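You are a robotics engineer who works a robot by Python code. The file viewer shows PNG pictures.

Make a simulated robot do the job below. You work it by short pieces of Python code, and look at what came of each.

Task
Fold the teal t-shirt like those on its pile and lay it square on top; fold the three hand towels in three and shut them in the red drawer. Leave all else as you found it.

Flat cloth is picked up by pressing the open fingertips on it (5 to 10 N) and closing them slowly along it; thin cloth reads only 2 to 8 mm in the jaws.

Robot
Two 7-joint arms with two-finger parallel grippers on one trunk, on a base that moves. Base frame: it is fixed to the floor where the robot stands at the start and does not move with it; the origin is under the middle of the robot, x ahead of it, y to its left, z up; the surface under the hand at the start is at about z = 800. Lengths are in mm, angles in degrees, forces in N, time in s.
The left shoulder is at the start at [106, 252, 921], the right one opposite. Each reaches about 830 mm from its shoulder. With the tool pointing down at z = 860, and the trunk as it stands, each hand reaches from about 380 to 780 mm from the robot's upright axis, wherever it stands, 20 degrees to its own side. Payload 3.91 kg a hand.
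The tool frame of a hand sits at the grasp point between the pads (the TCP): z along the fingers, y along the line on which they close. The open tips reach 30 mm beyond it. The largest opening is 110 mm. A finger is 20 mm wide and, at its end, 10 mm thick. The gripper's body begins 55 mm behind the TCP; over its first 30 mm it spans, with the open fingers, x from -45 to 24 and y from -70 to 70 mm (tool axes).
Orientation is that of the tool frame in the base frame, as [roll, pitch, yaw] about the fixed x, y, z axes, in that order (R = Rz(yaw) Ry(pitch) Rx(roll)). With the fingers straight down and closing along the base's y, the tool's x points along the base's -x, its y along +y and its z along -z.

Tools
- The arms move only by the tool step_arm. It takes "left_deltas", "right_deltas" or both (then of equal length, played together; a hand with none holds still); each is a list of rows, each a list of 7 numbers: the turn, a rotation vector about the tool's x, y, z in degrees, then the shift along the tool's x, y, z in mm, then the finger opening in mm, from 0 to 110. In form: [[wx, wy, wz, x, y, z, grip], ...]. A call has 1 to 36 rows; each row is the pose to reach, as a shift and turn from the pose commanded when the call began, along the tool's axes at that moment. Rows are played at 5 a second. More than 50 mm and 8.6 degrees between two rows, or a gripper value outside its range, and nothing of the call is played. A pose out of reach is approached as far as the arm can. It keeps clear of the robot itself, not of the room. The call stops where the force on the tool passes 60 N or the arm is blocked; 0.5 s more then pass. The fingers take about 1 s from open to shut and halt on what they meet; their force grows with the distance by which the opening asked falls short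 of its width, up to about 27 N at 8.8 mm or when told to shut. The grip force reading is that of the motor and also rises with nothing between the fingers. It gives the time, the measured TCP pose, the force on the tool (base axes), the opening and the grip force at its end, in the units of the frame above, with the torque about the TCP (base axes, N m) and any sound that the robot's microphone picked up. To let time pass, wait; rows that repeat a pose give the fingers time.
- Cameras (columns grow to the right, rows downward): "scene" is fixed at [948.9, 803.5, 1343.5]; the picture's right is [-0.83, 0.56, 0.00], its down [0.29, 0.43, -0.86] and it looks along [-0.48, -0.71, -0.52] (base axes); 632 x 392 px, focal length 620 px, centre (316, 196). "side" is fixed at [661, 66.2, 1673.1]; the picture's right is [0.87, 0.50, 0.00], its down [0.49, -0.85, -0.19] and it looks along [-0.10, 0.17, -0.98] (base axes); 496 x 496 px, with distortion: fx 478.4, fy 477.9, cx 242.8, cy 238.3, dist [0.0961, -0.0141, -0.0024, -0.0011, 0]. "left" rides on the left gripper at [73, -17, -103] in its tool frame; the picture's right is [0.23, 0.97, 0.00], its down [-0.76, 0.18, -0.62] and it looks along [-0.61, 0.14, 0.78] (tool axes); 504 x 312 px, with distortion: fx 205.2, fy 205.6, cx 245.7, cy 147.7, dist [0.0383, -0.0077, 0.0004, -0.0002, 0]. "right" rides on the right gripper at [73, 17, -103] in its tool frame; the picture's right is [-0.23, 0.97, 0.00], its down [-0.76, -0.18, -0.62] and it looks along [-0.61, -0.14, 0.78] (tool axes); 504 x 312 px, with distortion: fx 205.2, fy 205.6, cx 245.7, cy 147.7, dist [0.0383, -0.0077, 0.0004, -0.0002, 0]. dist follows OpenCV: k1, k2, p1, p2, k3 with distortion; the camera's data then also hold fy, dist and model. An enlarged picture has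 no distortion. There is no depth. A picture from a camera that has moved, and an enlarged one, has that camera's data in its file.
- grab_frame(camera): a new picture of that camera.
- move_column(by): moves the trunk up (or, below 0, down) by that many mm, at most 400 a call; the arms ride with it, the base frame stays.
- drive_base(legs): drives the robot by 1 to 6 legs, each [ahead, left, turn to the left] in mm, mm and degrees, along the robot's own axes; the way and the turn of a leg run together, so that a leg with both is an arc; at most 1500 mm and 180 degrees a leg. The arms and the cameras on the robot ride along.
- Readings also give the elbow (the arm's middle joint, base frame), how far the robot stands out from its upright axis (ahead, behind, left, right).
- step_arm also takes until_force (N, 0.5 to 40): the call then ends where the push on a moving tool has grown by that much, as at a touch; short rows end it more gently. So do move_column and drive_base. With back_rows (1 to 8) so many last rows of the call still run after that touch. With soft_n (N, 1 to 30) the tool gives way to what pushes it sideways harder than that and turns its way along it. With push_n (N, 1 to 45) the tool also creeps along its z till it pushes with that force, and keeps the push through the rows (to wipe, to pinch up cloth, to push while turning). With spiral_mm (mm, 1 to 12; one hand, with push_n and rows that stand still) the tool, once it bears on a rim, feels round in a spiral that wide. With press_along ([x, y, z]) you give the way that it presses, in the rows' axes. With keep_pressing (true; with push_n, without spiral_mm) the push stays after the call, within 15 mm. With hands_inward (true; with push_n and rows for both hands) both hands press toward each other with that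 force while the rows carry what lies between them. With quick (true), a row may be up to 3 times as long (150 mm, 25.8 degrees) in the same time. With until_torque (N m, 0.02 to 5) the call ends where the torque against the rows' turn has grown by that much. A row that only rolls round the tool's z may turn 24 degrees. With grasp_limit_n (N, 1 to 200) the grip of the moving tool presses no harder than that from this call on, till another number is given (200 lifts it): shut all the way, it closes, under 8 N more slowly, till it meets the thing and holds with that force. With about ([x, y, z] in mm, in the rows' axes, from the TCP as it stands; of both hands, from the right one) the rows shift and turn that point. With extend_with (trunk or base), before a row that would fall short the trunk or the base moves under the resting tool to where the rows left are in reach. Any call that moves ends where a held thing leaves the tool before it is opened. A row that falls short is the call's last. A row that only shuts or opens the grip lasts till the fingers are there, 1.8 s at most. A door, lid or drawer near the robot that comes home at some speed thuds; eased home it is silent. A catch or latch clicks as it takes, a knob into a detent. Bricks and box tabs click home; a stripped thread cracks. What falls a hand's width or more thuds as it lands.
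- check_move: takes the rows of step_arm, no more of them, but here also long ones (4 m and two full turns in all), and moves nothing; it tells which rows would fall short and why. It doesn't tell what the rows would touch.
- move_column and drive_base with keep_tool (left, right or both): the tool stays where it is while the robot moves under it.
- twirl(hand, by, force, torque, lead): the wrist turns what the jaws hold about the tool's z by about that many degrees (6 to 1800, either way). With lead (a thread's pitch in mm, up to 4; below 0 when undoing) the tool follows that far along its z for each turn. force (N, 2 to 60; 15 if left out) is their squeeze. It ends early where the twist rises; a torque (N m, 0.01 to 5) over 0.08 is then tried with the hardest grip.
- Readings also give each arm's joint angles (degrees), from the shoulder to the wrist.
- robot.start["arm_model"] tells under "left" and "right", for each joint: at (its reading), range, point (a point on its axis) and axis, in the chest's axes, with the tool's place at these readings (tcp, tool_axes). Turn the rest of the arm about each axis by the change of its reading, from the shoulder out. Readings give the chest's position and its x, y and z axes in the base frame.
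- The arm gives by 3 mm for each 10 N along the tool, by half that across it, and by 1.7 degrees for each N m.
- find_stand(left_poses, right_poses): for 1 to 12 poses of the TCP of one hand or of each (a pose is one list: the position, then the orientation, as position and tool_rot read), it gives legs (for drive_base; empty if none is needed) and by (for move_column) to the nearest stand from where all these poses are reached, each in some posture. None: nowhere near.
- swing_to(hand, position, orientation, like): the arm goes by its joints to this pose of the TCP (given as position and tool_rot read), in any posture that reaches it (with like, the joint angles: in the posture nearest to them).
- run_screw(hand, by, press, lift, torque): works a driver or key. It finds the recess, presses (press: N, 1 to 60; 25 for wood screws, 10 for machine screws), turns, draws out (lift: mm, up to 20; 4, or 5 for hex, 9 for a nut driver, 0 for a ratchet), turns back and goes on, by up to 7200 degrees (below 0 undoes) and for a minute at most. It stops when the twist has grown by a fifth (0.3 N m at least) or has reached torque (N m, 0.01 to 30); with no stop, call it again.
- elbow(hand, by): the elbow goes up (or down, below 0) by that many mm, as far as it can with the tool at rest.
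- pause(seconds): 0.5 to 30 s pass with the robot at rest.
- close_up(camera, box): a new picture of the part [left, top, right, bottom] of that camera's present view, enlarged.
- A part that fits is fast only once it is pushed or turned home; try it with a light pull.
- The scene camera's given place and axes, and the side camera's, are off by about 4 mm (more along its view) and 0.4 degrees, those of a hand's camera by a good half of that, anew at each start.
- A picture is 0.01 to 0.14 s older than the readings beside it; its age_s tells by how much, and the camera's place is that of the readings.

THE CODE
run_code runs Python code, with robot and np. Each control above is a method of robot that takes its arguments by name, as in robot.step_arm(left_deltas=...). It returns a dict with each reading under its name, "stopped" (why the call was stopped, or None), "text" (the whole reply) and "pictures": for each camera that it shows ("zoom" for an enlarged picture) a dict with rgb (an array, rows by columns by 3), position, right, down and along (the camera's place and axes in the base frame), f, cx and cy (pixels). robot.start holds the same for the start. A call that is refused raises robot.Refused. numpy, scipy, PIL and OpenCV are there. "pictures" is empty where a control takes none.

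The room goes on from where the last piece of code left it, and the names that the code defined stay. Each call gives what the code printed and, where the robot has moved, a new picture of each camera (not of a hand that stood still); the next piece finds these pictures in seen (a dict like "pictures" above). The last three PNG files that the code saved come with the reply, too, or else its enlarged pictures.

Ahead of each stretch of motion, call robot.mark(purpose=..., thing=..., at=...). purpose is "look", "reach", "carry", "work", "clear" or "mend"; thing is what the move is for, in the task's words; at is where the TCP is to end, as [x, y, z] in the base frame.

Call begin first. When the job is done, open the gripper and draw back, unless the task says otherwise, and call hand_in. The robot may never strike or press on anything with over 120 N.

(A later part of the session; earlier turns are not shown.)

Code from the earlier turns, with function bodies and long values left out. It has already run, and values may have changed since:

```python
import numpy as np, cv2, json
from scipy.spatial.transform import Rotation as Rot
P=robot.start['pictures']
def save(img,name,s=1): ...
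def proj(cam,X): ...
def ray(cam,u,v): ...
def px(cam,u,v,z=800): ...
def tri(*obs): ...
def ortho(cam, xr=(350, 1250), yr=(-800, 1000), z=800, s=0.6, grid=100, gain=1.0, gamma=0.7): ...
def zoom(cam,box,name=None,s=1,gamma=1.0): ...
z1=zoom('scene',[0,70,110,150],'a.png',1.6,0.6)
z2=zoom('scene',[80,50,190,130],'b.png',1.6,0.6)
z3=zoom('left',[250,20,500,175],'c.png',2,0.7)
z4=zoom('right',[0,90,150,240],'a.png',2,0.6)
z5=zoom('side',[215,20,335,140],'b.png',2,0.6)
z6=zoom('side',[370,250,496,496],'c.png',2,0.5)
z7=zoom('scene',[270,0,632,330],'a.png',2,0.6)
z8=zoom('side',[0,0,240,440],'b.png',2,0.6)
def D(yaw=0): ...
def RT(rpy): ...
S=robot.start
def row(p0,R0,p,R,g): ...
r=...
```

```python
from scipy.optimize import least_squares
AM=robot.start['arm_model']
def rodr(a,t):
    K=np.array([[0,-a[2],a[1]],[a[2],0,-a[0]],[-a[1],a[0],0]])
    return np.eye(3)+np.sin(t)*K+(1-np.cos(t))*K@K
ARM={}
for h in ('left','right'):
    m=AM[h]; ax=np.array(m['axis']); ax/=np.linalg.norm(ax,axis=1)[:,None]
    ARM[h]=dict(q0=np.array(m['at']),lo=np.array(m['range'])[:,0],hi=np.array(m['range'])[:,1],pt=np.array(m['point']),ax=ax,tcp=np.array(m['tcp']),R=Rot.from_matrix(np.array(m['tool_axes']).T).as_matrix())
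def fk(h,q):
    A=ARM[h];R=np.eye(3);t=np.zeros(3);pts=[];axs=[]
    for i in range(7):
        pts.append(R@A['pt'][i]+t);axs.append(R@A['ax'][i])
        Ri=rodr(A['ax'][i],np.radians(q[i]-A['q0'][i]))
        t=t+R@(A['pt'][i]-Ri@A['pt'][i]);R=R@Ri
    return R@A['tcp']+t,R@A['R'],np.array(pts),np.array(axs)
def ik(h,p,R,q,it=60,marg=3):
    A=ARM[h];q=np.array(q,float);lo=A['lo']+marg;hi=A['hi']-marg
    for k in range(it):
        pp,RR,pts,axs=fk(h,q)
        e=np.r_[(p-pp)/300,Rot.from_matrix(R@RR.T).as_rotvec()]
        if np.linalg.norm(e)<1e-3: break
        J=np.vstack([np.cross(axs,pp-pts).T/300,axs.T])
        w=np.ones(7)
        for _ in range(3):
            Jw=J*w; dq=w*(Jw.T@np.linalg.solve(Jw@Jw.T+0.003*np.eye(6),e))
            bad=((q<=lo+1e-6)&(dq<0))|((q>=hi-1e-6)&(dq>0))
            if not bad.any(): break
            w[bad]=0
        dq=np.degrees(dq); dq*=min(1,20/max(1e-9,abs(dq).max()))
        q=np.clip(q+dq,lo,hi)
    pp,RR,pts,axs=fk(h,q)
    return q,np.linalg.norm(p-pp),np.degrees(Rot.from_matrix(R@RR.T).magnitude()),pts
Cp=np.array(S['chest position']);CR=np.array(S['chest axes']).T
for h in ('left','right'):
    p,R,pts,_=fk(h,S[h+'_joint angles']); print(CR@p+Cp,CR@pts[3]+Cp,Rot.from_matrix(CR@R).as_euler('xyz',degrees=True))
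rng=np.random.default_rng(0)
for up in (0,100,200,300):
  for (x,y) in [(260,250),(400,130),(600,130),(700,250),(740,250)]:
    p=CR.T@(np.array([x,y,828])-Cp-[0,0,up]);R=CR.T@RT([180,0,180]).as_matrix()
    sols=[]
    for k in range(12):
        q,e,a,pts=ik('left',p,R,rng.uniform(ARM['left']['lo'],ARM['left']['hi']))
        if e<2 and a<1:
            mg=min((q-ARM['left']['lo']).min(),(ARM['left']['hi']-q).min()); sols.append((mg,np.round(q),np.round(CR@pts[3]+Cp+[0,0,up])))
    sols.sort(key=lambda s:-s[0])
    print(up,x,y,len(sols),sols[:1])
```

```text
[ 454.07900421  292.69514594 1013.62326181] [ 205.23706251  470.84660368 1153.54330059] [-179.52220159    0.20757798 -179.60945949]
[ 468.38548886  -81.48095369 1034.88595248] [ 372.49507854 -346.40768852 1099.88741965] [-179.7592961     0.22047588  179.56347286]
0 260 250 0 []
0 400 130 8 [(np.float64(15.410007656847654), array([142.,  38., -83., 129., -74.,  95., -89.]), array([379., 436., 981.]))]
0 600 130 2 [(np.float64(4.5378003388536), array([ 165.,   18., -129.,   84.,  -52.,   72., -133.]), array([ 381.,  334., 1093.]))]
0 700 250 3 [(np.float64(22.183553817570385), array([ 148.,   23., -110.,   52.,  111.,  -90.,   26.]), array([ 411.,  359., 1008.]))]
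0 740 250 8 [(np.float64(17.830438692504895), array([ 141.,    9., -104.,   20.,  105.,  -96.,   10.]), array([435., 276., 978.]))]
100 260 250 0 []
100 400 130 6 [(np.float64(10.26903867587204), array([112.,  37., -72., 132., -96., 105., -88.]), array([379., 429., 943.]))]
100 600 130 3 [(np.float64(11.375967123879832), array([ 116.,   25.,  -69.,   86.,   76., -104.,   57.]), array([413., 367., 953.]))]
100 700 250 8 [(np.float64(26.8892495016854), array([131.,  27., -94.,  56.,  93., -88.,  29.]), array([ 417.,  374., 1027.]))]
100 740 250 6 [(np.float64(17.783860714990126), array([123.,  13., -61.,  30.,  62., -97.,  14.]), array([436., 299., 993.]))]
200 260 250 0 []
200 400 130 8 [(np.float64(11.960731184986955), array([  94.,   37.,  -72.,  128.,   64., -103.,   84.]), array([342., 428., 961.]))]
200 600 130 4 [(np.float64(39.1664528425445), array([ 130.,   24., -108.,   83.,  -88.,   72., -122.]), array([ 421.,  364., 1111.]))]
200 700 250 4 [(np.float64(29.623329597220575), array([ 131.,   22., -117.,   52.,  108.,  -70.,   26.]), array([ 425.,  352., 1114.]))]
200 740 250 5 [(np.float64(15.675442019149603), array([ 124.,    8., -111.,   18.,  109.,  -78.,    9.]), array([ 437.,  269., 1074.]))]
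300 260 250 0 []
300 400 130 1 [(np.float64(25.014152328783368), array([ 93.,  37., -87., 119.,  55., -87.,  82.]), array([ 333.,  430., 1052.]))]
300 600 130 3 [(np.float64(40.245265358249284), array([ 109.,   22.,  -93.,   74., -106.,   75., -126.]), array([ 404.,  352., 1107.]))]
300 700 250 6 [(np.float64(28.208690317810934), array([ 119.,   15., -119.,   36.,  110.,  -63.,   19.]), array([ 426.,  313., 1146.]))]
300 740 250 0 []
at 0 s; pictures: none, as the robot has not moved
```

```python
ST=dict(robot.start)
def upd(r,show=True):
    global ST
    for k,v in r.items():
        if k!='pictures': ST[k]=v
    if show:
        print('t',r.get('time_s'),'stopped:',r.get('stopped'))
        for h in ('left','right'):
            if h+'_position' in r:
                print(' ',h,r[h+'_position'],r[h+'_tool_rot'],'F',r[h+'_wrist_force'],'gap',r[h+'_finger_gap'],'gf',r[h+'_grip_force'],'q',np.round(r[h+'_joint angles']).astype(int).tolist(),'elb',r[h+'_elbow'])
        print('  base',r.get('robot x, y, heading'),'chest',r.get('chest position'),'bow',round(float(np.degrees(np.arccos(r['chest axes'][2][2]))),1) if 'chest axes' in r else None,'travel',r.get('trunk travel left (down, up)'))
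    return r
robot.mark(purpose='reach',thing='teal t-shirt',at=[454,292,1013])
r=upd(robot.move_column(by=200,keep_tool='both'))
print(r['text'])
```

```text
t 3.7 stopped: None
  left [454.3, 292.7, 1012.7] [-179.8, 0.2, -179.5] F [0.1, 0.2, 0.2] gap 109.9 gf 0.0 q [-6, 135, 33, 114, 120, -67, 44] elb [227.0, 476.1, 1306.9]
  right [468.0, -81.4, 1034.3] [-179.8, 0.1, 179.6] F [0.0, 0.1, 0.1] gap 109.9 gf 0.0 q [137, 26, -94, 102, -73, 90, -104] elb [364.2, -372.0, 1214.8]
  base [3.2, 0.9, 0.1] chest [50.2, 0.2, 1126.4] bow 28.5 travel [-382.0, 132.0]
time_s: 3.7
left_position: [454.3, 292.7, 1012.7]
left_tool_rot: [-179.8, 0.2, -179.5]
left_wrist_force: [0.1, 0.2, 0.2]
left_moment: [-0.03, 0.01, 0.0]
left_finger_gap: 109.9
left_grip_force: 0.0
left_joint angles: [-5.7, 135.0, 32.7, 114.5, 120.4, -67.1, 44.4]
left_elbow: [227.0, 476.1, 1306.9]
right_position: [468.0, -81.4, 1034.3]
right_tool_rot: [-179.8, 0.1, 179.6]
right_wrist_force: [0.0, 0.1, 0.1]
right_moment: [-0.02, -0.01, 0.0]
right_finger_gap: 109.9
right_grip_force: 0.0
right_joint angles: [137.2, 26.1, -94.5, 102.5, -72.9, 90.2, -103.9]
right_elbow: [364.2, -372.0, 1214.8]
trunk travel left (down, up): [-382.0, 132.0]
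robot x, y, heading: [3.2, 0.9, 0.1]
stands out: [520.0, 300.0, 560.0, 430.0]
chest position: [50.2, 0.2, 1126.4]
chest axes: [[0.8789, 0.0, -0.4771], [0.0, 1.0, 0.0], [0.4771, 0.0, 0.8789]]
at 4 s; pictures: scene, side
```

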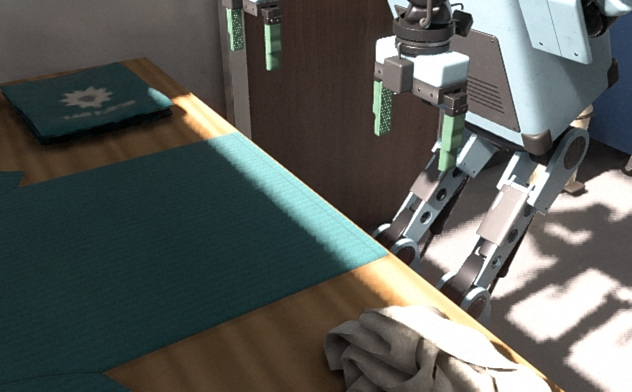

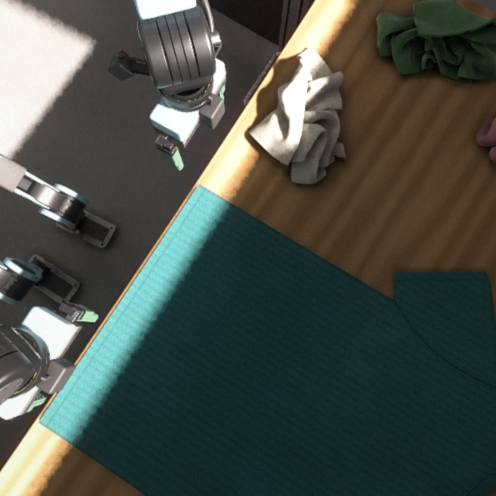

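```python
def cam_in(cam,p,R):
    c=dict(cam); c['position']=R.T@(cam['position']-p)
    for k in ('right','down','along'): c[k]=R.T@cam[k]
    return c
C1p=np.array(ST['chest position']);C1R=np.array(ST['chest axes']).T
z9=zoom('scene',[270,0,632,330],'a.png',2,0.6)
z10=zoom('side',[0,100,200,340],'b.png',2,0.6)
```

```text
at 4 s; pictures: a.png, b.png
```

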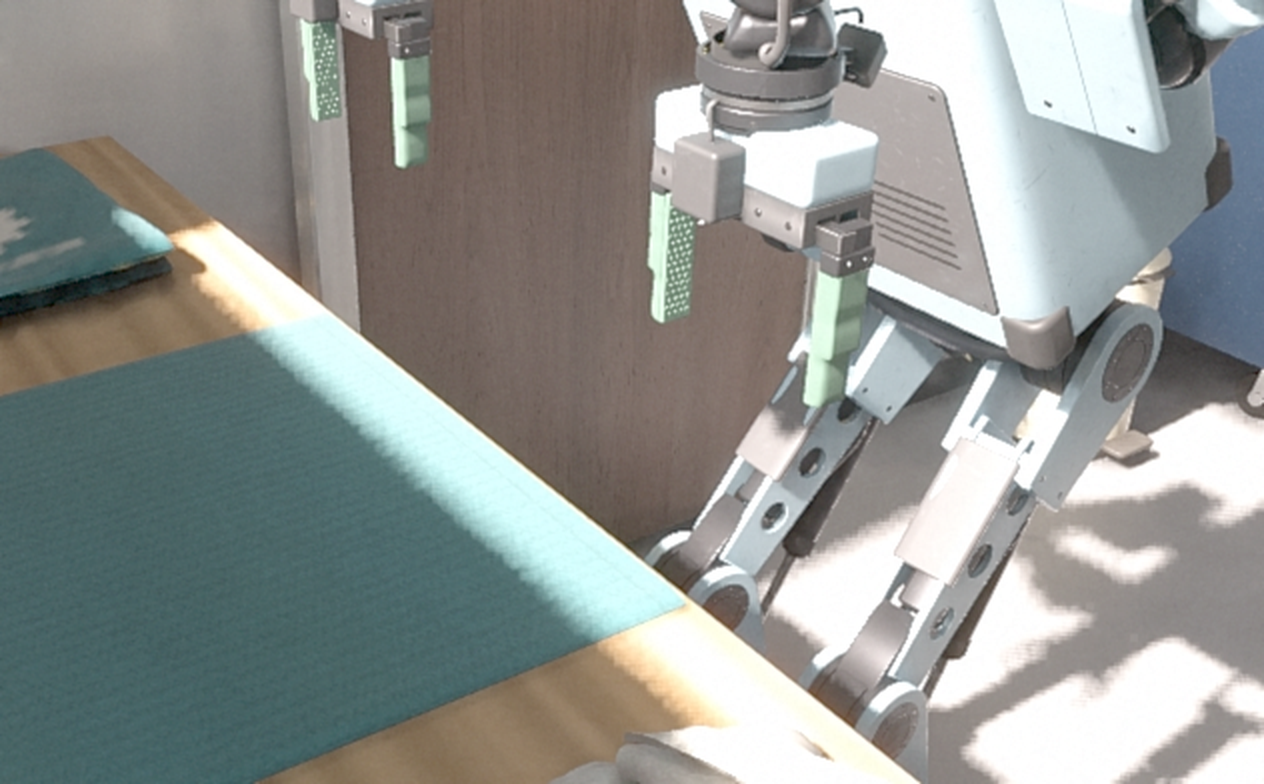

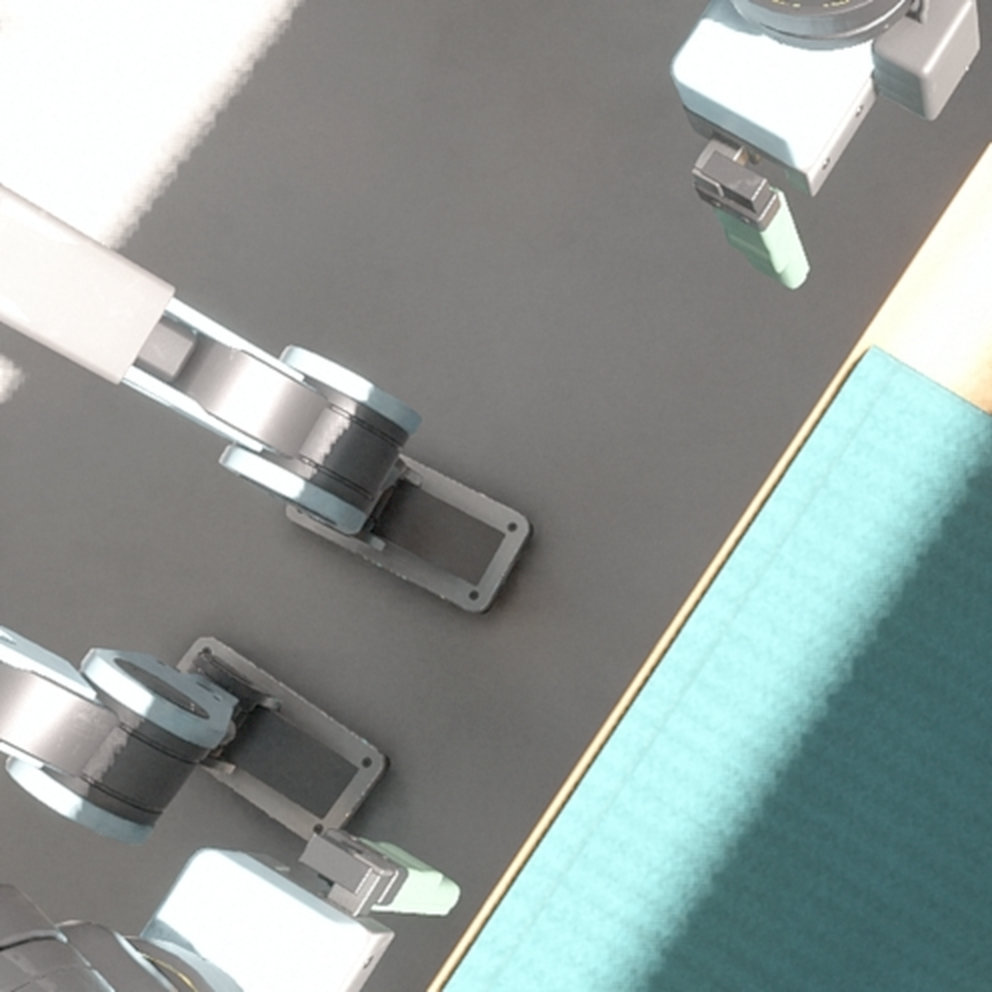

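```python
ca=cam_in(z7,Cp,CR);cb=cam_in(z9,C1p,C1R)
for n,a,b in [('screw1',(948,369),(1047,104)),('screw2',(1021,403),(1131,129)),('corner',(1030,510),(1042,337)),('panel top',(885,362),(933,98)),('panel low',(968,483),(990,304)),('rear corner',(1180,335),(1220,170))]:
    X,e=tri((ca,a[0]/2,a[1]/2),(cb,b[0]/2,b[1]/2)); print(n,X,e,'base now',np.round(C1R@X+C1p))
print('knee',tri((z9,895/2,725/2),(z10,365/2,375/2)))
print('thigh plate',tri((z9,950/2,583/2),(z10,175/2,290/2)))
print('hip',px(z9,1128/2,362/2,800),px(z9,1128/2,362/2,750))
```

```text
screw1 [ 93.1 191.6 -47.3] [10.5, 10.5] base now [ 109.  192. 1040.]
screw2 [ 91.7 256.6 -48. ] [10.0, 10.0] base now [ 108.  257. 1040.]
corner [  91.6  155.4 -310.1] [3.9, 3.9] base now [-17. 156. 810.]
panel top [109.2 119.  -58.8] [2.9, 2.9] base now [ 118.  119. 1023.]
panel low [ 104.9  115.  -276.9] [0.4, 0.4] base now [ 10. 115. 833.]
rear corner [ -98.   182.  -276.9] [2.6, 2.6] base now [-168.  182.  930.]
knee (array([101.3, 163.3, 462.1]), [0.7, 0.7])
thigh plate (array([ 30.8, 141.7, 576.6]), [0.7, 0.7])
hip [-55.2 207.6 800. ] [-147.6  152.7  750. ]
at 4 s; pictures: none, as the robot has not moved
```

```python
import itertools,time
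th=np.radians(-1.6); U=np.array([np.cos(th),np.sin(th),0]); V=np.array([-np.sin(th),np.cos(th),0]); O=np.array([445,15.5,0.])
def uv(u,v,z): return O+u*U+v*V+np.array([0,0,z])
def touv(p): d=np.array(p,float)-O; return np.round([d@U,d@V],1)
def Rz(a): return Rot.from_euler('z',a,degrees=True)
def TR(yaw=0,pitch=0,roll=0):
    # yaw 0: fingers down, closing along y, camera toward robot. pitch>0: tips lean toward the hand's 'ahead'; roll>0: tips lean to its left
    return Rz(yaw)*Rot.from_euler('y',-pitch,degrees=True)*Rot.from_euler('x',roll,degrees=True)*RT([180,0,180])
CH_OFF=np.array([47.0,0,1126.4]); CH_R=C1R.copy()
def chest_of(stand):
    Rb=Rz(stand[2]).as_matrix(); return Rb@CH_OFF+np.array([stand[0],stand[1],0]),Rb@CH_R
def boxd(p,lo,hi): return np.linalg.norm(np.maximum(0,np.maximum(lo-p,p-hi)),axis=-1)
def selfclear(h,q):
    p,R,pts,_=fk(h,q)
    t=np.linspace(0,1,5)[:,None]
    A=np.vstack([pts[3]+(pts[5]-pts[3])*t, p-R[:,2]*np.array([[0],[70],[130]]), p+R@np.array([73,0,-103])])
    rad=np.r_[[55]*5,30,70,60,30]
    d=np.minimum(boxd(A,np.array([-120,-175,-330]),np.array([115,175,200])),boxd(A,np.array([-80,-265,-60]),np.array([100,265,80])))
    return (d-rad).min()
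def margin(h,q): return min((q-ARM[h]['lo']).min(),(ARM[h]['hi']-q).min())
def center(h,p,R,q,n=6):
    A=ARM[h]
    for k in range(n):
        pp,RR,pts,axs=fk(h,q)
        J=np.vstack([np.cross(axs,pp-pts).T/300,axs.T]); nv=np.linalg.svd(J)[2][-1]
        g=-(1/np.maximum(q-A['lo'],2)**2-1/np.maximum(A['hi']-q,2)**2)
        s=-g@nv
        q2,e,a,_=ik(h,p,R,q+nv*np.clip(s*3000,-6,6),it=8)
        if e<1.5 and a<0.7: q=q2
    return q
def follow(h,poses,stand,q,cen=3):
    cp,cR=chest_of(stand); worst=0;mg=999;cl=999;qs=[]
    for p,R in poses:
        pc=cR.T@(np.array(p,float)-cp);Rc=cR.T@R.as_matrix()
        q,e,a,pts=ik(h,pc,Rc,q)
        if e<2 and a<1 and cen: q=center(h,pc,Rc,q,cen)
        worst=max(worst,e+3*a);mg=min(mg,margin(h,q));cl=min(cl,selfclear(h,q));qs.append(q)
        if worst>10: break
    return worst,mg,cl,qs
def tableclear(stand):
    Rb=Rz(stand[2]); pts=Rb.apply([[0,175,0],[0,-175,0],[-50,210,0],[-50,-210,0],[-170,200,0],[-170,-200,0]])+[stand[0],stand[1],0]
    return -7-((pts-O)@U).max()
QN={'left':np.array([120,25,-100,70,100,-75,40.]),'right':np.array([125,25,-100,80,-80,80,-110.])}
t0=time.time();res=[]
for yaw in (0,-15,-30,-45):
  for bx in (150,200,250,300):
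    for by in (100,200,300,400):
        st=(bx,by,yaw)
        if tableclear(st)<35: continue
        out=[]
        for tilt in (15,30):
            far=[(uv(520,345,828),TR(0,tilt)),(uv(520,137,980),TR(0,tilt)),(uv(520,-60,840),TR(-10,tilt+15))]
            w,mg,cl,qs=follow('left',far,st,QN['left'],2); out.append((round(w),round(mg),round(cl)))
        for tilt in (0,-20):
            near=[(uv(25,225,828),TR(0,tilt)),(uv(25,137,890),TR(0,tilt)),(uv(25,60,840),TR(0,tilt))]
            w,mg,cl,qs=follow('right',near,st,QN['right'],2); out.append((round(w),round(mg),round(cl)))
        if min(out[0][0],out[1][0])<5 or min(out[2][0],out[3][0])<5: print(st,round(tableclear(st)),out)
print(time.time()-t0)
```

```text
(150, 100, 0) 285 [(88, 23, 181), (47, 23, 183), (0, 11, 95), (0, 13, 124)]
(150, 200, 0) 288 [(96, 24, 175), (56, 23, 176), (0, 9, 95), (0, 21, 124)]
(150, 300, 0) 291 [(115, 21, 160), (82, 18, 164), (0, 3, 95), (0, 16, 124)]
(150, 400, 0) 294 [(148, 13, 149), (119, 12, 154), (9, 3, 102), (0, 14, 139)]
(200, 100, 0) 235 [(33, 23, 180), (69, 3, 120), (0, 10, 51), (0, 12, 80)]
(200, 200, 0) 238 [(42, 23, 172), (77, 3, 113), (13, 3, 51), (0, 12, 80)]
(200, 300, 0) 241 [(66, 18, 160), (25, 16, 159), (34, 3, 78), (0, 7, 80)]
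(200, 400, 0) 244 [(104, 12, 151), (89, 3, 144), (20, 3, 101), (0, 4, 95)]
(250, 100, 0) 185 [(59, 3, 115), (31, 3, 140), (0, 6, 7), (0, 11, 36)]
(250, 200, 0) 188 [(40, 3, 104), (127, 3, 108), (51, 3, 13), (0, 4, 36)]
(300, 100, 0) 135 [(23, 3, 136), (0, 3, 146), (6, 3, -36), (0, 9, -8)]
(150, 200, -15) 252 [(25, 23, 181), (26, 24, 140), (0, 13, 97), (0, 13, 126)]
(150, 300, -15) 255 [(46, 23, 180), (77, 17, 131), (0, 17, 117), (0, 29, 149)]
(150, 400, -15) 258 [(81, 23, 174), (44, 23, 173), (0, 15, 132), (0, 27, 166)]
(200, 100, -15) 200 [(31, 15, 157), (0, 16, 163), (57, 3, 66), (54, 3, 93)]
(200, 200, -15) 203 [(22, 23, 134), (91, 3, 148), (0, 12, 54), (0, 14, 83)]
(200, 300, -15) 205 [(69, 3, 117), (35, 15, 124), (0, 7, 77), (0, 20, 106)]
(200, 400, -15) 208 [(33, 23, 169), (120, 3, 116), (0, 5, 100), (0, 18, 129)]
(250, 100, -15) 150 [(0, 19, 161), (0, 25, 174), (48, 3, 22), (51, 3, 48)]
(250, 200, -15) 153 [(48, 3, 139), (23, 3, 144), (0, 4, 12), (0, 14, 41)]
(250, 300, -15) 155 [(31, 14, 119), (109, 3, 123), (15, 3, 46), (0, 10, 64)]
(250, 400, -15) 158 [(115, 3, 108), (97, 10, 118), (40, 3, 71), (0, 8, 88)]
(300, 100, -15) 100 [(0, 26, 168), (0, 29, 180), (35, 3, -24), (49, 3, 7)]
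(300, 200, -15) 103 [(15, 3, 140), (0, 6, 149), (34, 3, -31), (0, 7, -1)]
(150, 100, -30) 207 [(0, 20, 182), (0, 40, 183), (197, 3, 90), (206, 3, 124)]
(150, 300, -30) 213 [(47, 23, 159), (117, 3, 146), (0, 15, 115), (0, 12, 147)]
(150, 400, -30) 215 [(106, 9, 145), (64, 3, 137), (0, 29, 143), (0, 25, 164)]
(200, 100, -30) 157 [(0, 34, 180), (0, 37, 184), (152, 3, 41), (154, 3, 71)]
(200, 200, -30) 160 [(21, 20, 167), (0, 25, 176), (0, 3, 33), (13, 3, 69)]
(200, 300, -30) 163 [(99, 15, 146), (75, 15, 160), (0, 17, 77), (0, 15, 109)]
(200, 400, -30) 165 [(64, 23, 138), (25, 3, 130), (0, 18, 121), (0, 26, 153)]
(250, 100, -30) 107 [(0, 31, 182), (0, 36, 186), (82, 3, -16), (112, 3, 18)]
(250, 200, -30) 110 [(0, 27, 174), (0, 32, 182), (0, 4, -5), (0, 3, 27)]
(250, 300, -30) 113 [(62, 15, 156), (34, 3, 148), (0, 10, 39), (0, 17, 71)]
(250, 400, -30) 115 [(22, 3, 124), (144, 3, 135), (0, 8, 83), (0, 22, 115)]
(300, 100, -30) 57 [(0, 29, 183), (0, 32, 187), (74, 3, -48), (81, 3, -27)]
(300, 200, -30) 60 [(0, 30, 178), (0, 32, 180), (0, 4, -43), (0, 4, -11)]
(300, 300, -30) 63 [(31, 3, 141), (1, 3, 143), (13, 3, 1), (0, 13, 33)]
(300, 400, -30) 65 [(149, 3, 131), (88, 3, 142), (24, 3, 45), (0, 11, 77)]
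(150, 100, -45) 170 [(0, 32, 201), (0, 33, 208), (286, 3, 44), (202, 3, 14)]
(150, 200, -45) 173 [(0, 30, 183), (0, 35, 189), (143, 3, 76), (190, 3, 110)]
(150, 300, -45) 176 [(61, 4, 182), (38, 19, 182), (0, 3, 81), (39, 3, 119)]
(150, 400, -45) 178 [(38, 23, 170), (123, 16, 171), (0, 15, 143), (0, 8, 141)]
(200, 100, -45) 120 [(0, 28, 208), (0, 33, 213), (141, 3, -28), (171, 3, 7)]
(200, 200, -45) 123 [(0, 30, 187), (0, 34, 191), (97, 3, 31), (89, 3, 46)]
(200, 300, -45) 126 [(22, 3, 175), (0, 25, 184), (0, 5, 50), (5, 3, 87)]
(200, 400, -45) 128 [(106, 27, 170), (85, 21, 175), (0, 20, 112), (0, 14, 148)]
(250, 100, -45) 70 [(0, 25, 212), (0, 31, 215), (115, 3, -55), (146, 3, -21)]
(250, 200, -45) 73 [(0, 27, 189), (0, 30, 192), (41, 3, -23), (64, 3, 15)]
(250, 300, -45) 76 [(0, 29, 180), (0, 31, 182), (0, 8, 18), (0, 5, 55)]
(250, 400, -45) 78 [(74, 23, 170), (52, 21, 169), (0, 21, 81), (0, 19, 117)]
7.007273197174072
at 4 s; pictures: none, as the robot has not moved
```

```python
print('door bottom',px(z9,640/2,540/2,0),px(z9,700/2,520/2,0),'blue',px(z9,1170/2,330/2,0),px(z9,1260/2,372/2,0))
print('left wall/floor',px(z8,500/2,15/2,0),px(z8,660/2,108/2,0))
def best_start(h,pose,stand,n=14):
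    cp,cR=chest_of(stand);p,R=pose;pc=cR.T@(np.array(p,float)-cp);Rc=cR.T@R.as_matrix();sols=[]
    s=1 if h=='left' else -1
    seeds=[QN[h],np.array([125,25,-100,80,-80,80,-110.]),np.array([120,25,-100,70,100,-75,40.]),np.array([125,25,-100,80,-80,80,110.]),np.array([120,25,-100,70,100,-75,-100.]),np.array([125,25,-100,80,-80,80,0.]),np.array([120,25,-100,70,100,-75,140.])]
    for q in seeds:
        q,e,a,_=ik(h,pc,Rc,q)
        if e<2 and a<1:
            q=center(h,pc,Rc,q,8)
            if not any(abs(q-x).max()<25 for x in sols): sols.append(q)
    return sols
def evalpath(h,poses,stand):
    best=None
    for q in best_start(h,poses[0],stand):
        w,mg,cl,qs=follow(h,poses,stand,q,3)
        sc=(w<5,min(mg,cl/2))
        if best is None or sc>best[0]: best=(sc,round(w),round(mg),round(cl),[np.round(x).astype(int).tolist() for x in (qs[0],qs[-1])])
    return best[1:] if best else None
for st in [(200,220,-30),(220,240,-30),(200,260,-35),(230,270,-35),(210,290,-40),(240,300,-40)]:
    print(st,round(tableclear(st)))
    for tilt,yw in ((15,-10),(25,-10)):
        far=[(uv(522,345,828),TR(yw,tilt)),(uv(522,240,930),TR(yw,tilt)),(uv(522,137,990),TR(yw,tilt+5)),(uv(522,40,930),TR(yw,tilt+5,10)),(uv(522,-60,840),TR(yw,tilt+10,20))]
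        print('   far',tilt,evalpath('left',far,st))
    for yw,sg in ((90,1),(-90,-1)):
        near=[(uv(50,230,830),TR(yw,0)),(uv(50,185,880),TR(yw,10*sg)),(uv(50,137,900),TR(yw,20*sg)),(uv(50,90,880),TR(yw,30*sg)),(uv(50,30,835),TR(yw,40*sg))]
        print('   near',yw,evalpath('right',near,st))
```

```text
door bottom [-336.8 -720.5    0. ] [-455.9 -710.9    0. ] blue [-1729.4  -711.3     0. ] [-1710.9  -496.8     0. ]
left wall/floor [ -77.2 1064.8    0. ] [ 245.5 1048.5    0. ]
(200, 220, -30) 160
   far 15 (91, 9, 148, [[110, 58, -96, 70, 81, -64, 36], [113, -2, -109, 29, 71, -74, 62]])
   far 25 (66, 3, 154, [[112, 62, -101, 80, -109, 54, -134], [107, -14, -108, 5, -116, 67, -122]])
   near 90 (0, 5, 59, [[96, -18, -93, 96, 69, -96, -6], [87, 33, -79, 115, 91, -65, -46]])
   near -90 (0, 5, 58, [[97, -18, -94, 96, -110, 96, -6], [89, 33, -81, 115, -88, 64, -46]])
(220, 240, -30) 141
   far 15 (89, 14, 148, [[111, 58, -97, 76, 79, -65, 42], [111, -6, -104, 25, 66, -78, 62]])
   far 25 (67, 3, 149, [[110, 62, -98, 85, 67, -57, 52], [107, -17, -103, 5, 57, -69, 60]])
   near 90 (0, 8, 52, [[101, -15, -96, 103, 73, -92, -2], [89, 38, -81, 119, 93, -63, -48]])
   near -90 (0, 8, 52, [[101, -15, -97, 103, -107, 91, -1], [90, 38, -83, 119, -86, 62, -48]])
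(200, 260, -35) 148
   far 15 (97, 9, 152, [[110, 62, -97, 74, 80, -64, 41], [113, 0, -108, 29, 71, -75, 64]])
   far 25 (73, 3, 158, [[109, 66, -98, 83, 68, -57, 52], [107, -12, -102, 5, 58, -69, 60]])
   near 90 (0, 7, 65, [[99, -16, -95, 98, 72, -93, -10], [89, 31, -79, 109, 97, -69, -55]])
   near -90 (0, 7, 64, [[100, -16, -95, 98, -108, 93, -10], [91, 31, -81, 109, -82, 67, -56]])
(230, 270, -35) 119
   far 15 (78, 3, 153, [[111, 64, -97, 83, 77, -65, 48], [109, -13, -102, 5, 67, -75, 54]])
   far 25 (60, 7, 156, [[110, 68, -98, 91, 64, -59, 58], [108, -12, -105, 9, 60, -70, 64]])
   near 90 (0, 10, 48, [[102, -13, -97, 106, 73, -91, -5], [90, 36, -81, 115, 97, -66, -55]])
   near -90 (0, 9, 48, [[103, -14, -98, 106, -106, 90, -5], [92, 36, -83, 115, -81, 65, -55]])
(210, 290, -40) 127
   far 15 (88, 24, 172, [[110, 68, -97, 81, 78, -64, 47], [111, 2, -103, 26, 66, -79, 64]])
   far 25 (67, 4, 162, [[109, 72, -98, 90, 65, -58, 58], [108, -8, -101, 6, 57, -70, 62]])
   near 90 (0, 8, 62, [[91, -15, -90, 100, -115, 101, 163], [88, 28, -76, 104, -82, 74, 118]])
   near -90 (0, 8, 62, [[91, -15, -90, 100, 65, -102, 162], [86, 27, -74, 104, 97, -76, 119]])
(240, 300, -40) 97
   far 15 (73, 3, 157, [[111, 70, -98, 89, 75, -65, 54], [109, -10, -102, 5, 66, -77, 56]])
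   far 25 (61, 21, 168, [[110, 73, -99, 97, 62, -60, 64], [109, -2, -102, 25, 55, -78, 72]])
   near 90 (0, 11, 47, [[103, -12, -98, 108, 74, -90, -9], [91, 34, -81, 110, 101, -70, -62]])
   near -90 (0, 11, 47, [[104, -12, -99, 108, -105, 89, -8], [93, 34, -84, 110, -77, 68, -63]])
at 4 s; pictures: none, as the robot has not moved
```

```python
sc=seen['scene']
def atY(cam,u,v,y):
    d=ray(cam,u,v);t=(y-cam['position'][1])/d[1];return np.round(cam['position']+t*d)
for y in (-720,-760,-800,-900): print(y,'door edge',atY(sc,249,100,y),'frame',atY(sc,228,100,y))
zr=zoom('right',[0,0,252,156],'a.png',2,0.6)
zs=zoom('scene',[120,0,400,260],'b.png',2,0.6)
for A,B in [((230,300,-35),(226,160,-35)),((220,290,-30),(216,150,-30)),((210,320,-35),(206,170,-35))]:
    print(A,B)
    for tilt,yw in ((15,-5),(25,-5)):
        f1=[(uv(522,345,828),TR(yw,tilt)),(uv(522,290,920),TR(yw,tilt)),(uv(522,220,985),TR(yw,tilt))]
        f2=[(uv(522,80,985),TR(yw,tilt)),(uv(522,10,930),TR(yw,tilt+5,5)),(uv(522,-60,840),TR(yw,tilt+10,10))]
        print('   far',tilt,evalpath('left',f1,A),evalpath('left',f2,B))
    n1=[(uv(50,230,830),TR(90,0)),(uv(50,200,885),TR(90,10))]
    n2=[(uv(50,60,885),TR(90,10)),(uv(50,30,835),TR(90,35))]
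    print('   near',evalpath('right',n1,A),evalpath('right',n2,B))
    n1=[(uv(50,230,830),TR(-90,0)),(uv(50,200,885),TR(-90,-10))]
    n2=[(uv(50,60,885),TR(-90,-10)),(uv(50,30,835),TR(-90,-35))]
    print('   near-',evalpath('right',n1,A),evalpath('right',n2,B))
```

```text
-720 door edge [ 151. -720.  639.] frame [ 219. -720.  654.]
-760 door edge [ 130. -760.  620.] frame [ 200. -760.  636.]
-800 door edge [ 109. -800.  602.] frame [ 181. -800.  618.]
-900 door edge [  57. -900.  555.] frame [ 133. -900.  573.]
(230, 300, -35) (226, 160, -35)
   far 15 (0, 30, 190, [[113, 60, -101, 81, -103, 66, -124], [126, 43, -94, 71, -98, 85, -121]]) (0, 32, 177, [[129, 43, -99, 71, -95, 83, -121], [113, 9, -104, 35, -108, 73, -115]])
   far 25 (0, 34, 196, [[113, 63, -102, 89, -117, 61, -113], [125, 46, -94, 81, -108, 81, -114]]) (0, 36, 179, [[129, 46, -100, 81, -105, 79, -113], [113, 14, -106, 48, -120, 71, -101]])
   near (0, 14, 63, [[107, -9, -100, 109, 77, -86, -5], [110, 2, -92, 117, 83, -82, -10]]) (0, 24, 70, [[116, 1, -96, 117, 87, -75, -9], [100, 20, -96, 118, 87, -57, -31]])
   near- (0, 14, 63, [[108, -9, -101, 109, -103, 85, -5], [112, 2, -93, 117, -96, 80, -10]]) (0, 24, 69, [[119, 1, -99, 117, -92, 72, -9], [104, 19, -99, 118, -92, 53, -31]])
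(220, 290, -30) (216, 150, -30)
   far 15 (0, 32, 179, [[113, 51, -100, 73, -101, 65, -129], [126, 34, -95, 61, -96, 83, -127]]) (9, 14, 164, [[128, 33, -99, 61, -93, 81, -127], [111, -4, -105, 16, -104, 69, -126]])
   far 25 (0, 36, 184, [[113, 54, -102, 82, -114, 60, -117], [125, 38, -95, 73, -106, 79, -118]]) (0, 26, 175, [[127, 38, -97, 73, 75, -78, 62], [110, 3, -100, 32, 57, -68, 69]])
   near (0, 16, 74, [[109, -7, -101, 110, 78, -84, -2], [112, 4, -93, 118, 83, -80, -6]]) (0, 24, 76, [[117, 4, -97, 118, 86, -75, -5], [101, 23, -96, 120, 84, -55, -27]])
   near- (0, 16, 74, [[110, -7, -102, 110, -101, 83, -1], [113, 4, -94, 118, -96, 78, -6]]) (0, 24, 76, [[120, 3, -99, 118, -92, 71, -5], [104, 22, -100, 120, -94, 51, -26]])
(210, 320, -35) (206, 170, -35)
   far 15 (0, 31, 183, [[113, 54, -100, 74, -101, 66, -127], [126, 37, -95, 61, -97, 84, -126]]) (7, 9, 168, [[128, 39, -99, 63, -94, 82, -126], [110, -1, -104, 11, -104, 69, -128]])
   far 25 (0, 36, 188, [[113, 58, -102, 83, -114, 60, -115], [125, 41, -95, 72, -107, 79, -117]]) (0, 31, 178, [[127, 43, -97, 74, 74, -78, 63], [110, 8, -100, 33, 57, -69, 70]])
   near (0, 16, 88, [[109, -7, -101, 107, 78, -84, -10], [112, 4, -93, 114, 85, -80, -15]]) (0, 25, 89, [[116, 2, -96, 114, 88, -76, -14], [100, 19, -94, 113, 90, -58, -36]])
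   near- (0, 16, 87, [[111, -7, -102, 107, -100, 82, -9], [114, 4, -94, 114, -94, 78, -15]]) (0, 25, 89, [[120, 2, -99, 114, -90, 72, -13], [104, 19, -98, 113, -88, 55, -36]])
at 4 s; pictures: a.png, b.png
```

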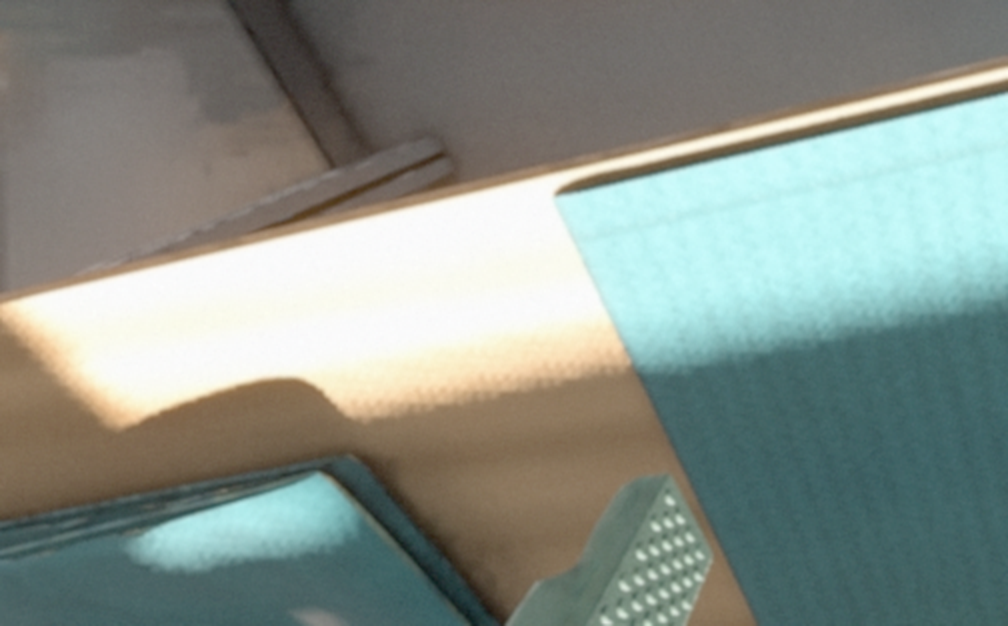

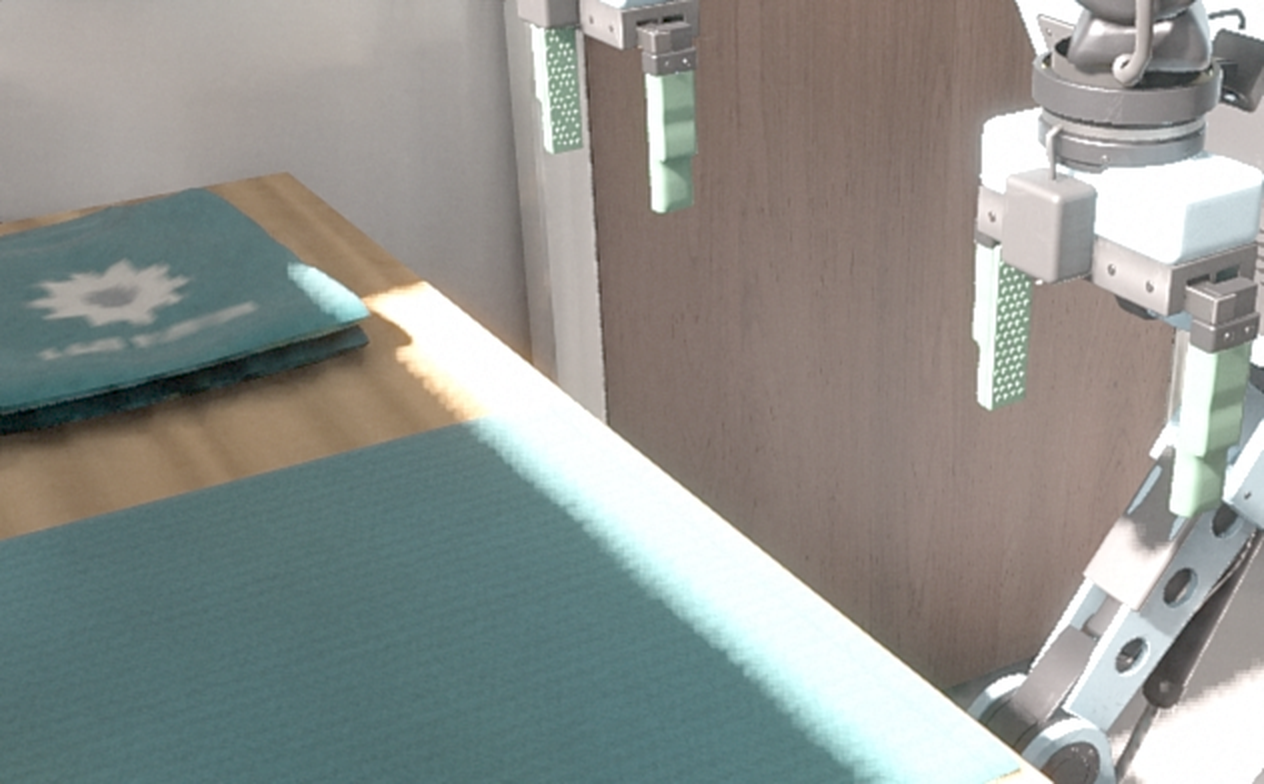

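```python
print(px(zs,950/2,688/2,0),px(zs,1030/2,660/2,0))
print('skirting',px(zr,290/2,10/2,0),px(zr,365/2,145/2,0),'top?',px(zr,228/2,2/2,80),px(zr,330/2,165/2,80))
print('leg foot',px(zr,445/2,155/2,0))
zz=zoom('scene',[290,230,400,300],'a.png',1.5,0.45)
save(ortho(seen['side'],xr=(-600,700),yr=(-1000,1300),z=0,s=0.4,gamma=0.5),'b.png')
```

```text
[-320.8 -724.3    0. ] [-447.5 -716.8    0. ]
skirting [ 289.6 -828.     0. ] [ 426.8 -838.     0. ] top? [ 276.1 -831.8   80. ] [ 433.  -836.7   80. ]
leg foot [ 459.3 -749.7    0. ]
at 4 s; pictures: a.png, b.png
```

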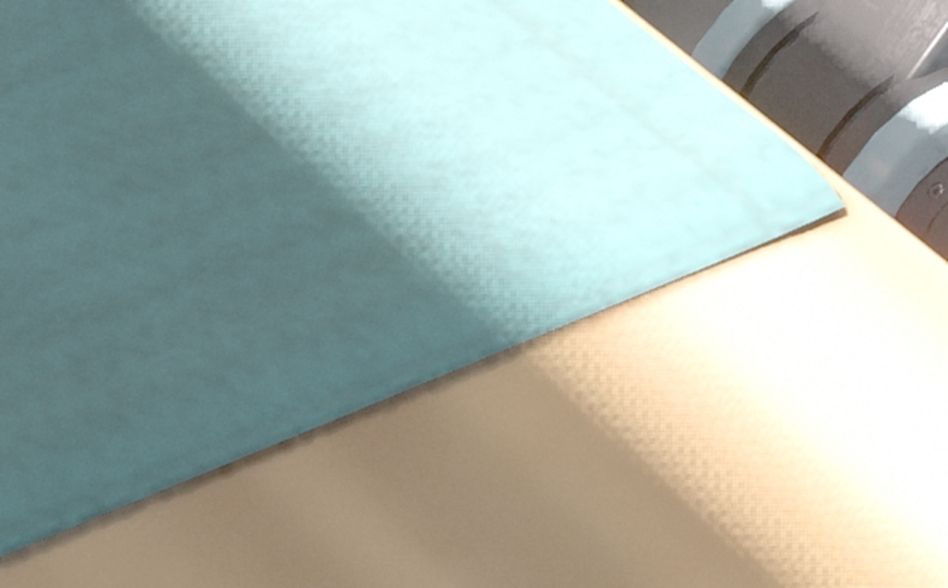

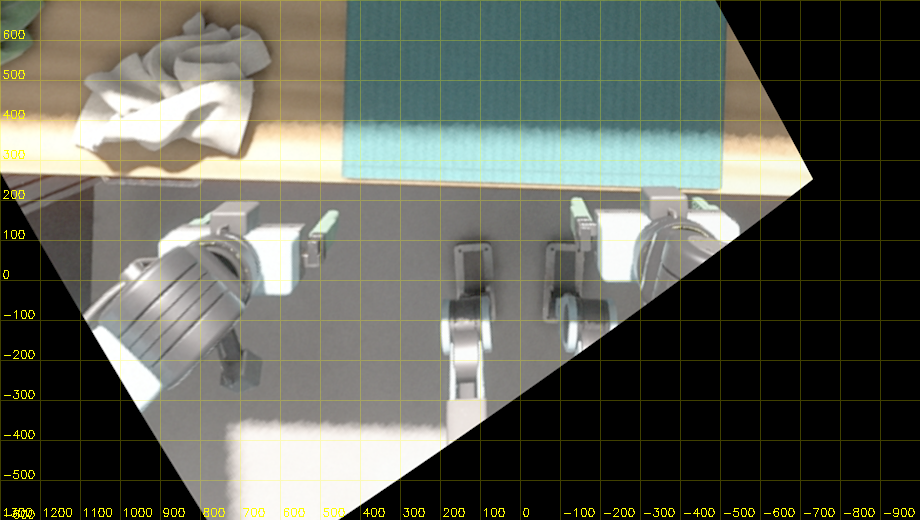

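```python
def leg_to(x,y,yaw,frm=None):
    bx,by,bh=frm if frm is not None else ST['robot x, y, heading']
    dth=(yaw-bh+180)%360-180; t=np.radians(dth)
    d=Rz(-bh-dth/2).apply([x-bx,y-by,0])
    if abs(t)>1e-6: d=d*(t/2)/np.sin(t/2)
    return [float(d[0]),float(d[1]),float(dth)]
def drive(x,y,yaw,show=True,**k):
    return upd(robot.drive_base(legs=[leg_to(x,y,yaw)],**k),show)
robot.mark(purpose='reach',thing='teal t-shirt',at=[975,345,830])
r=drive(228,305,-35)
print(r['text'][-400:])
```

```text
t 7.4 stopped: None
  left [764.8, 275.9, 1013.7] [-179.8, 0.2, 145.1] F [0.3, -0.1, 0.1] gap 109.9 gf 0.1 q [-6, 135, 33, 114, 120, -67, 44] elb [685.9, 557.1, 1306.9]
  right [559.6, -37.1, 1034.9] [-179.9, 0.1, 144.3] F [0.1, 0.1, 0.2] gap 109.9 gf 0.1 q [137, 26, -94, 102, -73, 90, -104] elb [308.2, -213.0, 1215.0]
  base [223.5, 301.7, -35.4] chest [266.1, 270.7, 1126.4] bow 28.5 travel [-381.0, 133.0]
ap: 109.9
right_grip_force: 0.1
right_joint angles: [137.3, 26.1, -94.5, 102.5, -72.9, 90.3, -103.9]
right_elbow: [308.2, -213.0, 1215.0]
trunk travel left (down, up): [-381.0, 133.0]
robot x, y, heading: [223.5, 301.7, -35.4]
stands out: [510.0, 300.0, 550.0, 430.0]
chest position: [266.1, 270.7, 1126.4]
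chest axes: [[0.7174, -0.5079, -0.4769], [0.5781, 0.8159, 0.0007], [0.3888, -0.2763, 0.8789]]
at 7 s; pictures: scene, right, left, side
```

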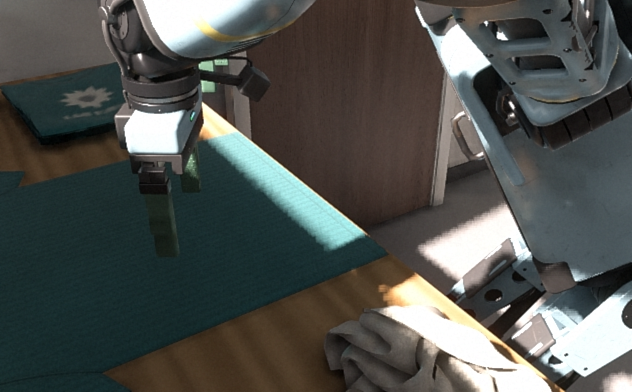

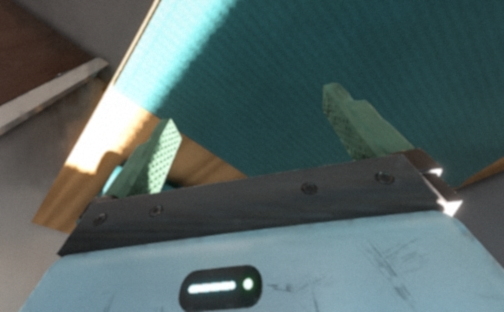

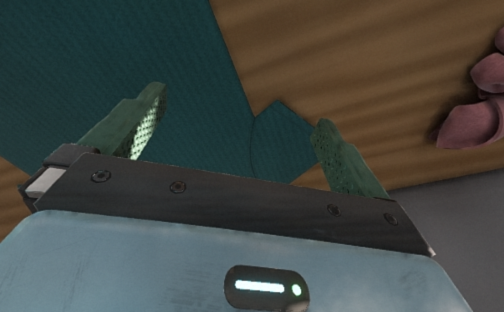

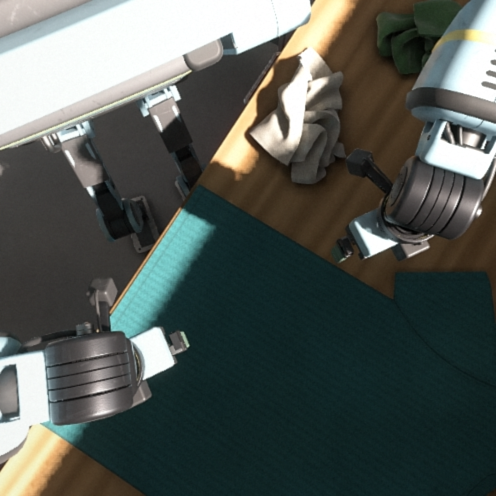

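```python
from scipy.spatial.transform import Slerp
from scipy.interpolate import PchipInterpolator
def pose(h): return np.array(ST[h+'_position'],float),RT(ST[h+'_tool_rot'])
def tipof(h): p,R=pose(h); return np.round(p+R.apply([0,0,30]),1)
def T(tip,R): return np.array(tip,float)-R.apply([0,0,30])   # TCP for a tip place
GR={'left':110.,'right':110.}
def rows_for(left=None,right=None,step=40,ang=7.5,minrows=1,hold=0):
    W={h:w for h,w in (('left',left),('right',right)) if w}
    n=max(len(w) for w in W.values())
    K={}
    for h,w in W.items():
        p0,R0=pose(h); w=list(w)+[w[-1]]*(n-len(w))
        K[h]=([p0]+[T(t,R) for t,R,g in w],[R0]+[R for t,R,g in w],[GR[h]]+[g for t,R,g in w])
    dur=[]
    for i in range(n):
        d=0.3
        for h,(ps,Rs,gs) in K.items():
            d=max(d,np.linalg.norm(ps[i+1]-ps[i])/step,np.degrees((Rs[i].inv()*Rs[i+1]).magnitude())/ang)
        dur.append(d)
    tt=np.r_[0,np.cumsum(dur)]; N=max(minrows,int(np.ceil(tt[-1])))
    while True:
        s=np.linspace(0,1,N+1); s=0.75*s+0.25*(1-np.cos(np.pi*s))/2
        ts=np.clip(s*tt[-1],0,tt[-1]); out={};ok=True
        for h,(ps,Rs,gs) in K.items():
            Pp=PchipInterpolator(tt,np.array(ps))(ts) if n>1 else np.array([ps[0]+(ps[1]-ps[0])*t/tt[-1] for t in ts])
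            Rr=Slerp(tt,Rot.concatenate(Rs))(ts); G=np.interp(ts,tt,gs)
            if np.linalg.norm(np.diff(Pp,axis=0),axis=1).max()>49 or np.degrees((Rr[:-1].inv()*Rr[1:]).magnitude()).max()>8.4: ok=False
            rr=[[float(x) for x in row(ps[0],Rs[0],Pp[i],Rr[i],float(np.clip(G[i],0,110)))] for i in range(1,N+1)]
            out[h+'_deltas']=rr+[rr[-1]]*hold
        if ok: return out
        N+=1
def go(left=None,right=None,step=40,ang=7.5,minrows=1,hold=0,check=True,show=True,**k):
    R=rows_for(left,right,step,ang,minrows,hold)
    N=len(next(iter(R.values())))
    assert N<=36,('too many rows',N)
    if check:
        c=robot.check_move(**R)['text']
        if 'short' in c and 'would fall short' in c:
            print('CHECK:',c); raise RuntimeError('short')
    r=robot.step_arm(**R,**k)
    for h in ('left','right'):
        if h+'_deltas' in R: GR[h]=R[h+'_deltas'][-1][6]
    return upd(r,show)
def chk(left=None,right=None,**k):
    R=rows_for(left,right,**k); print(len(next(iter(R.values()))),robot.check_move(**R)['text'])
def stand(): return tuple(ST['robot x, y, heading'])
def rpy(R): return [float(x) for x in R.as_euler('xyz',degrees=True)]
RL=TR(-3,15); tipL=uv(522,332,900)
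for q in best_start('left',(T(tipL,RL),RL),stand()): print(np.round(q),round(margin('left',q)))
RR_=TR(-91.6,0); 
chk(right=[(uv(60,150,950),TR(-70,0),70),(uv(38,231,850),RR_,46),(uv(38,231,803),RR_,46)])
```

```text
[124.  60. -99.  84.  80. -78.  58.] 37
[ 125.   60. -100.   84.  -99.   78. -122.] 37
10 every row is in reach
at 7 s; pictures: scene, side
```

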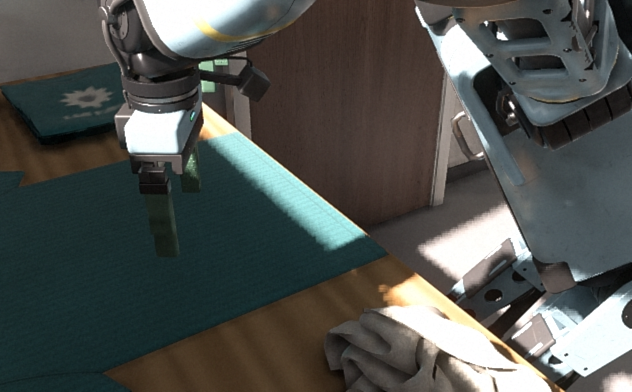

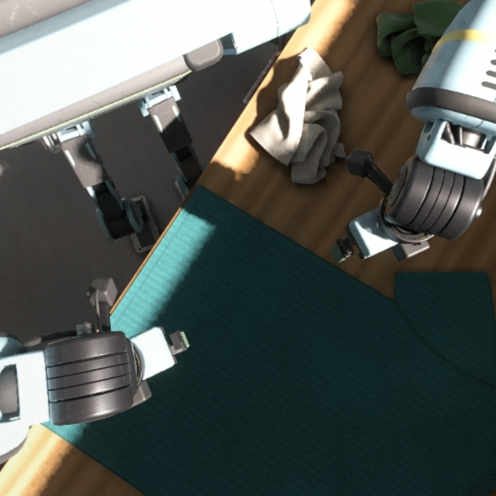

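```python
robot.mark(purpose='reach',thing='teal t-shirt',at=[float(x) for x in T(uv(522,332,803),RL)])
r=upd(robot.swing_to(hand='left',position=[float(x) for x in T(tipL,RL)],orientation=rpy(RL),like=[124,60,-99,84,80,-78,58]))
if r['stopped'] is None:
    r=go(left=[(uv(522,332,860),RL,70),(uv(522,332,822),RL,56)],right=[(uv(55,190,900),TR(-78,0),60),(uv(38,231,822),RR_,48)])
```

```text
t 12.7 stopped: None
  left [968.0, 333.5, 928.9] [-179.9, 14.9, 177.1] F [0.3, 0.0, 0.0] gap 109.9 gf 0.1 q [120, 61, -93, 86, 78, -80, 58] elb [738.9, 587.1, 1121.2]
  right [560.4, -36.3, 1034.9] [-179.8, 0.1, 144.3] F [0.1, 0.2, 0.0] gap 109.9 gf 0.1 q [137, 26, -95, 102, -73, 90, -104] elb [307.9, -213.0, 1215.9]
  base [223.8, 301.9, -35.4] chest [266.7, 271.7, 1127.7] bow 28.4 travel [-381.0, 133.0]
t 15.1 stopped: None
  left [968.8, 333.6, 850.8] [-180.0, 14.9, 177.0] F [0.3, 0.0, -0.2] gap 55.9 gf 0.1 q [113, 60, -97, 84, 76, -71, 60] elb [741.0, 579.0, 1096.0]
  right [489.4, 244.9, 851.4] [179.8, -0.1, 88.3] F [-0.1, 0.2, 0.1] gap 47.8 gf 0.1 q [126, -13, -108, 112, -90, 69, 1] elb [453.2, -41.8, 1149.9]
  base [223.8, 301.9, -35.4] chest [266.2, 271.4, 1125.7] bow 28.5 travel [-381.0, 133.0]
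at 15 s; pictures: scene, right, left, side
```

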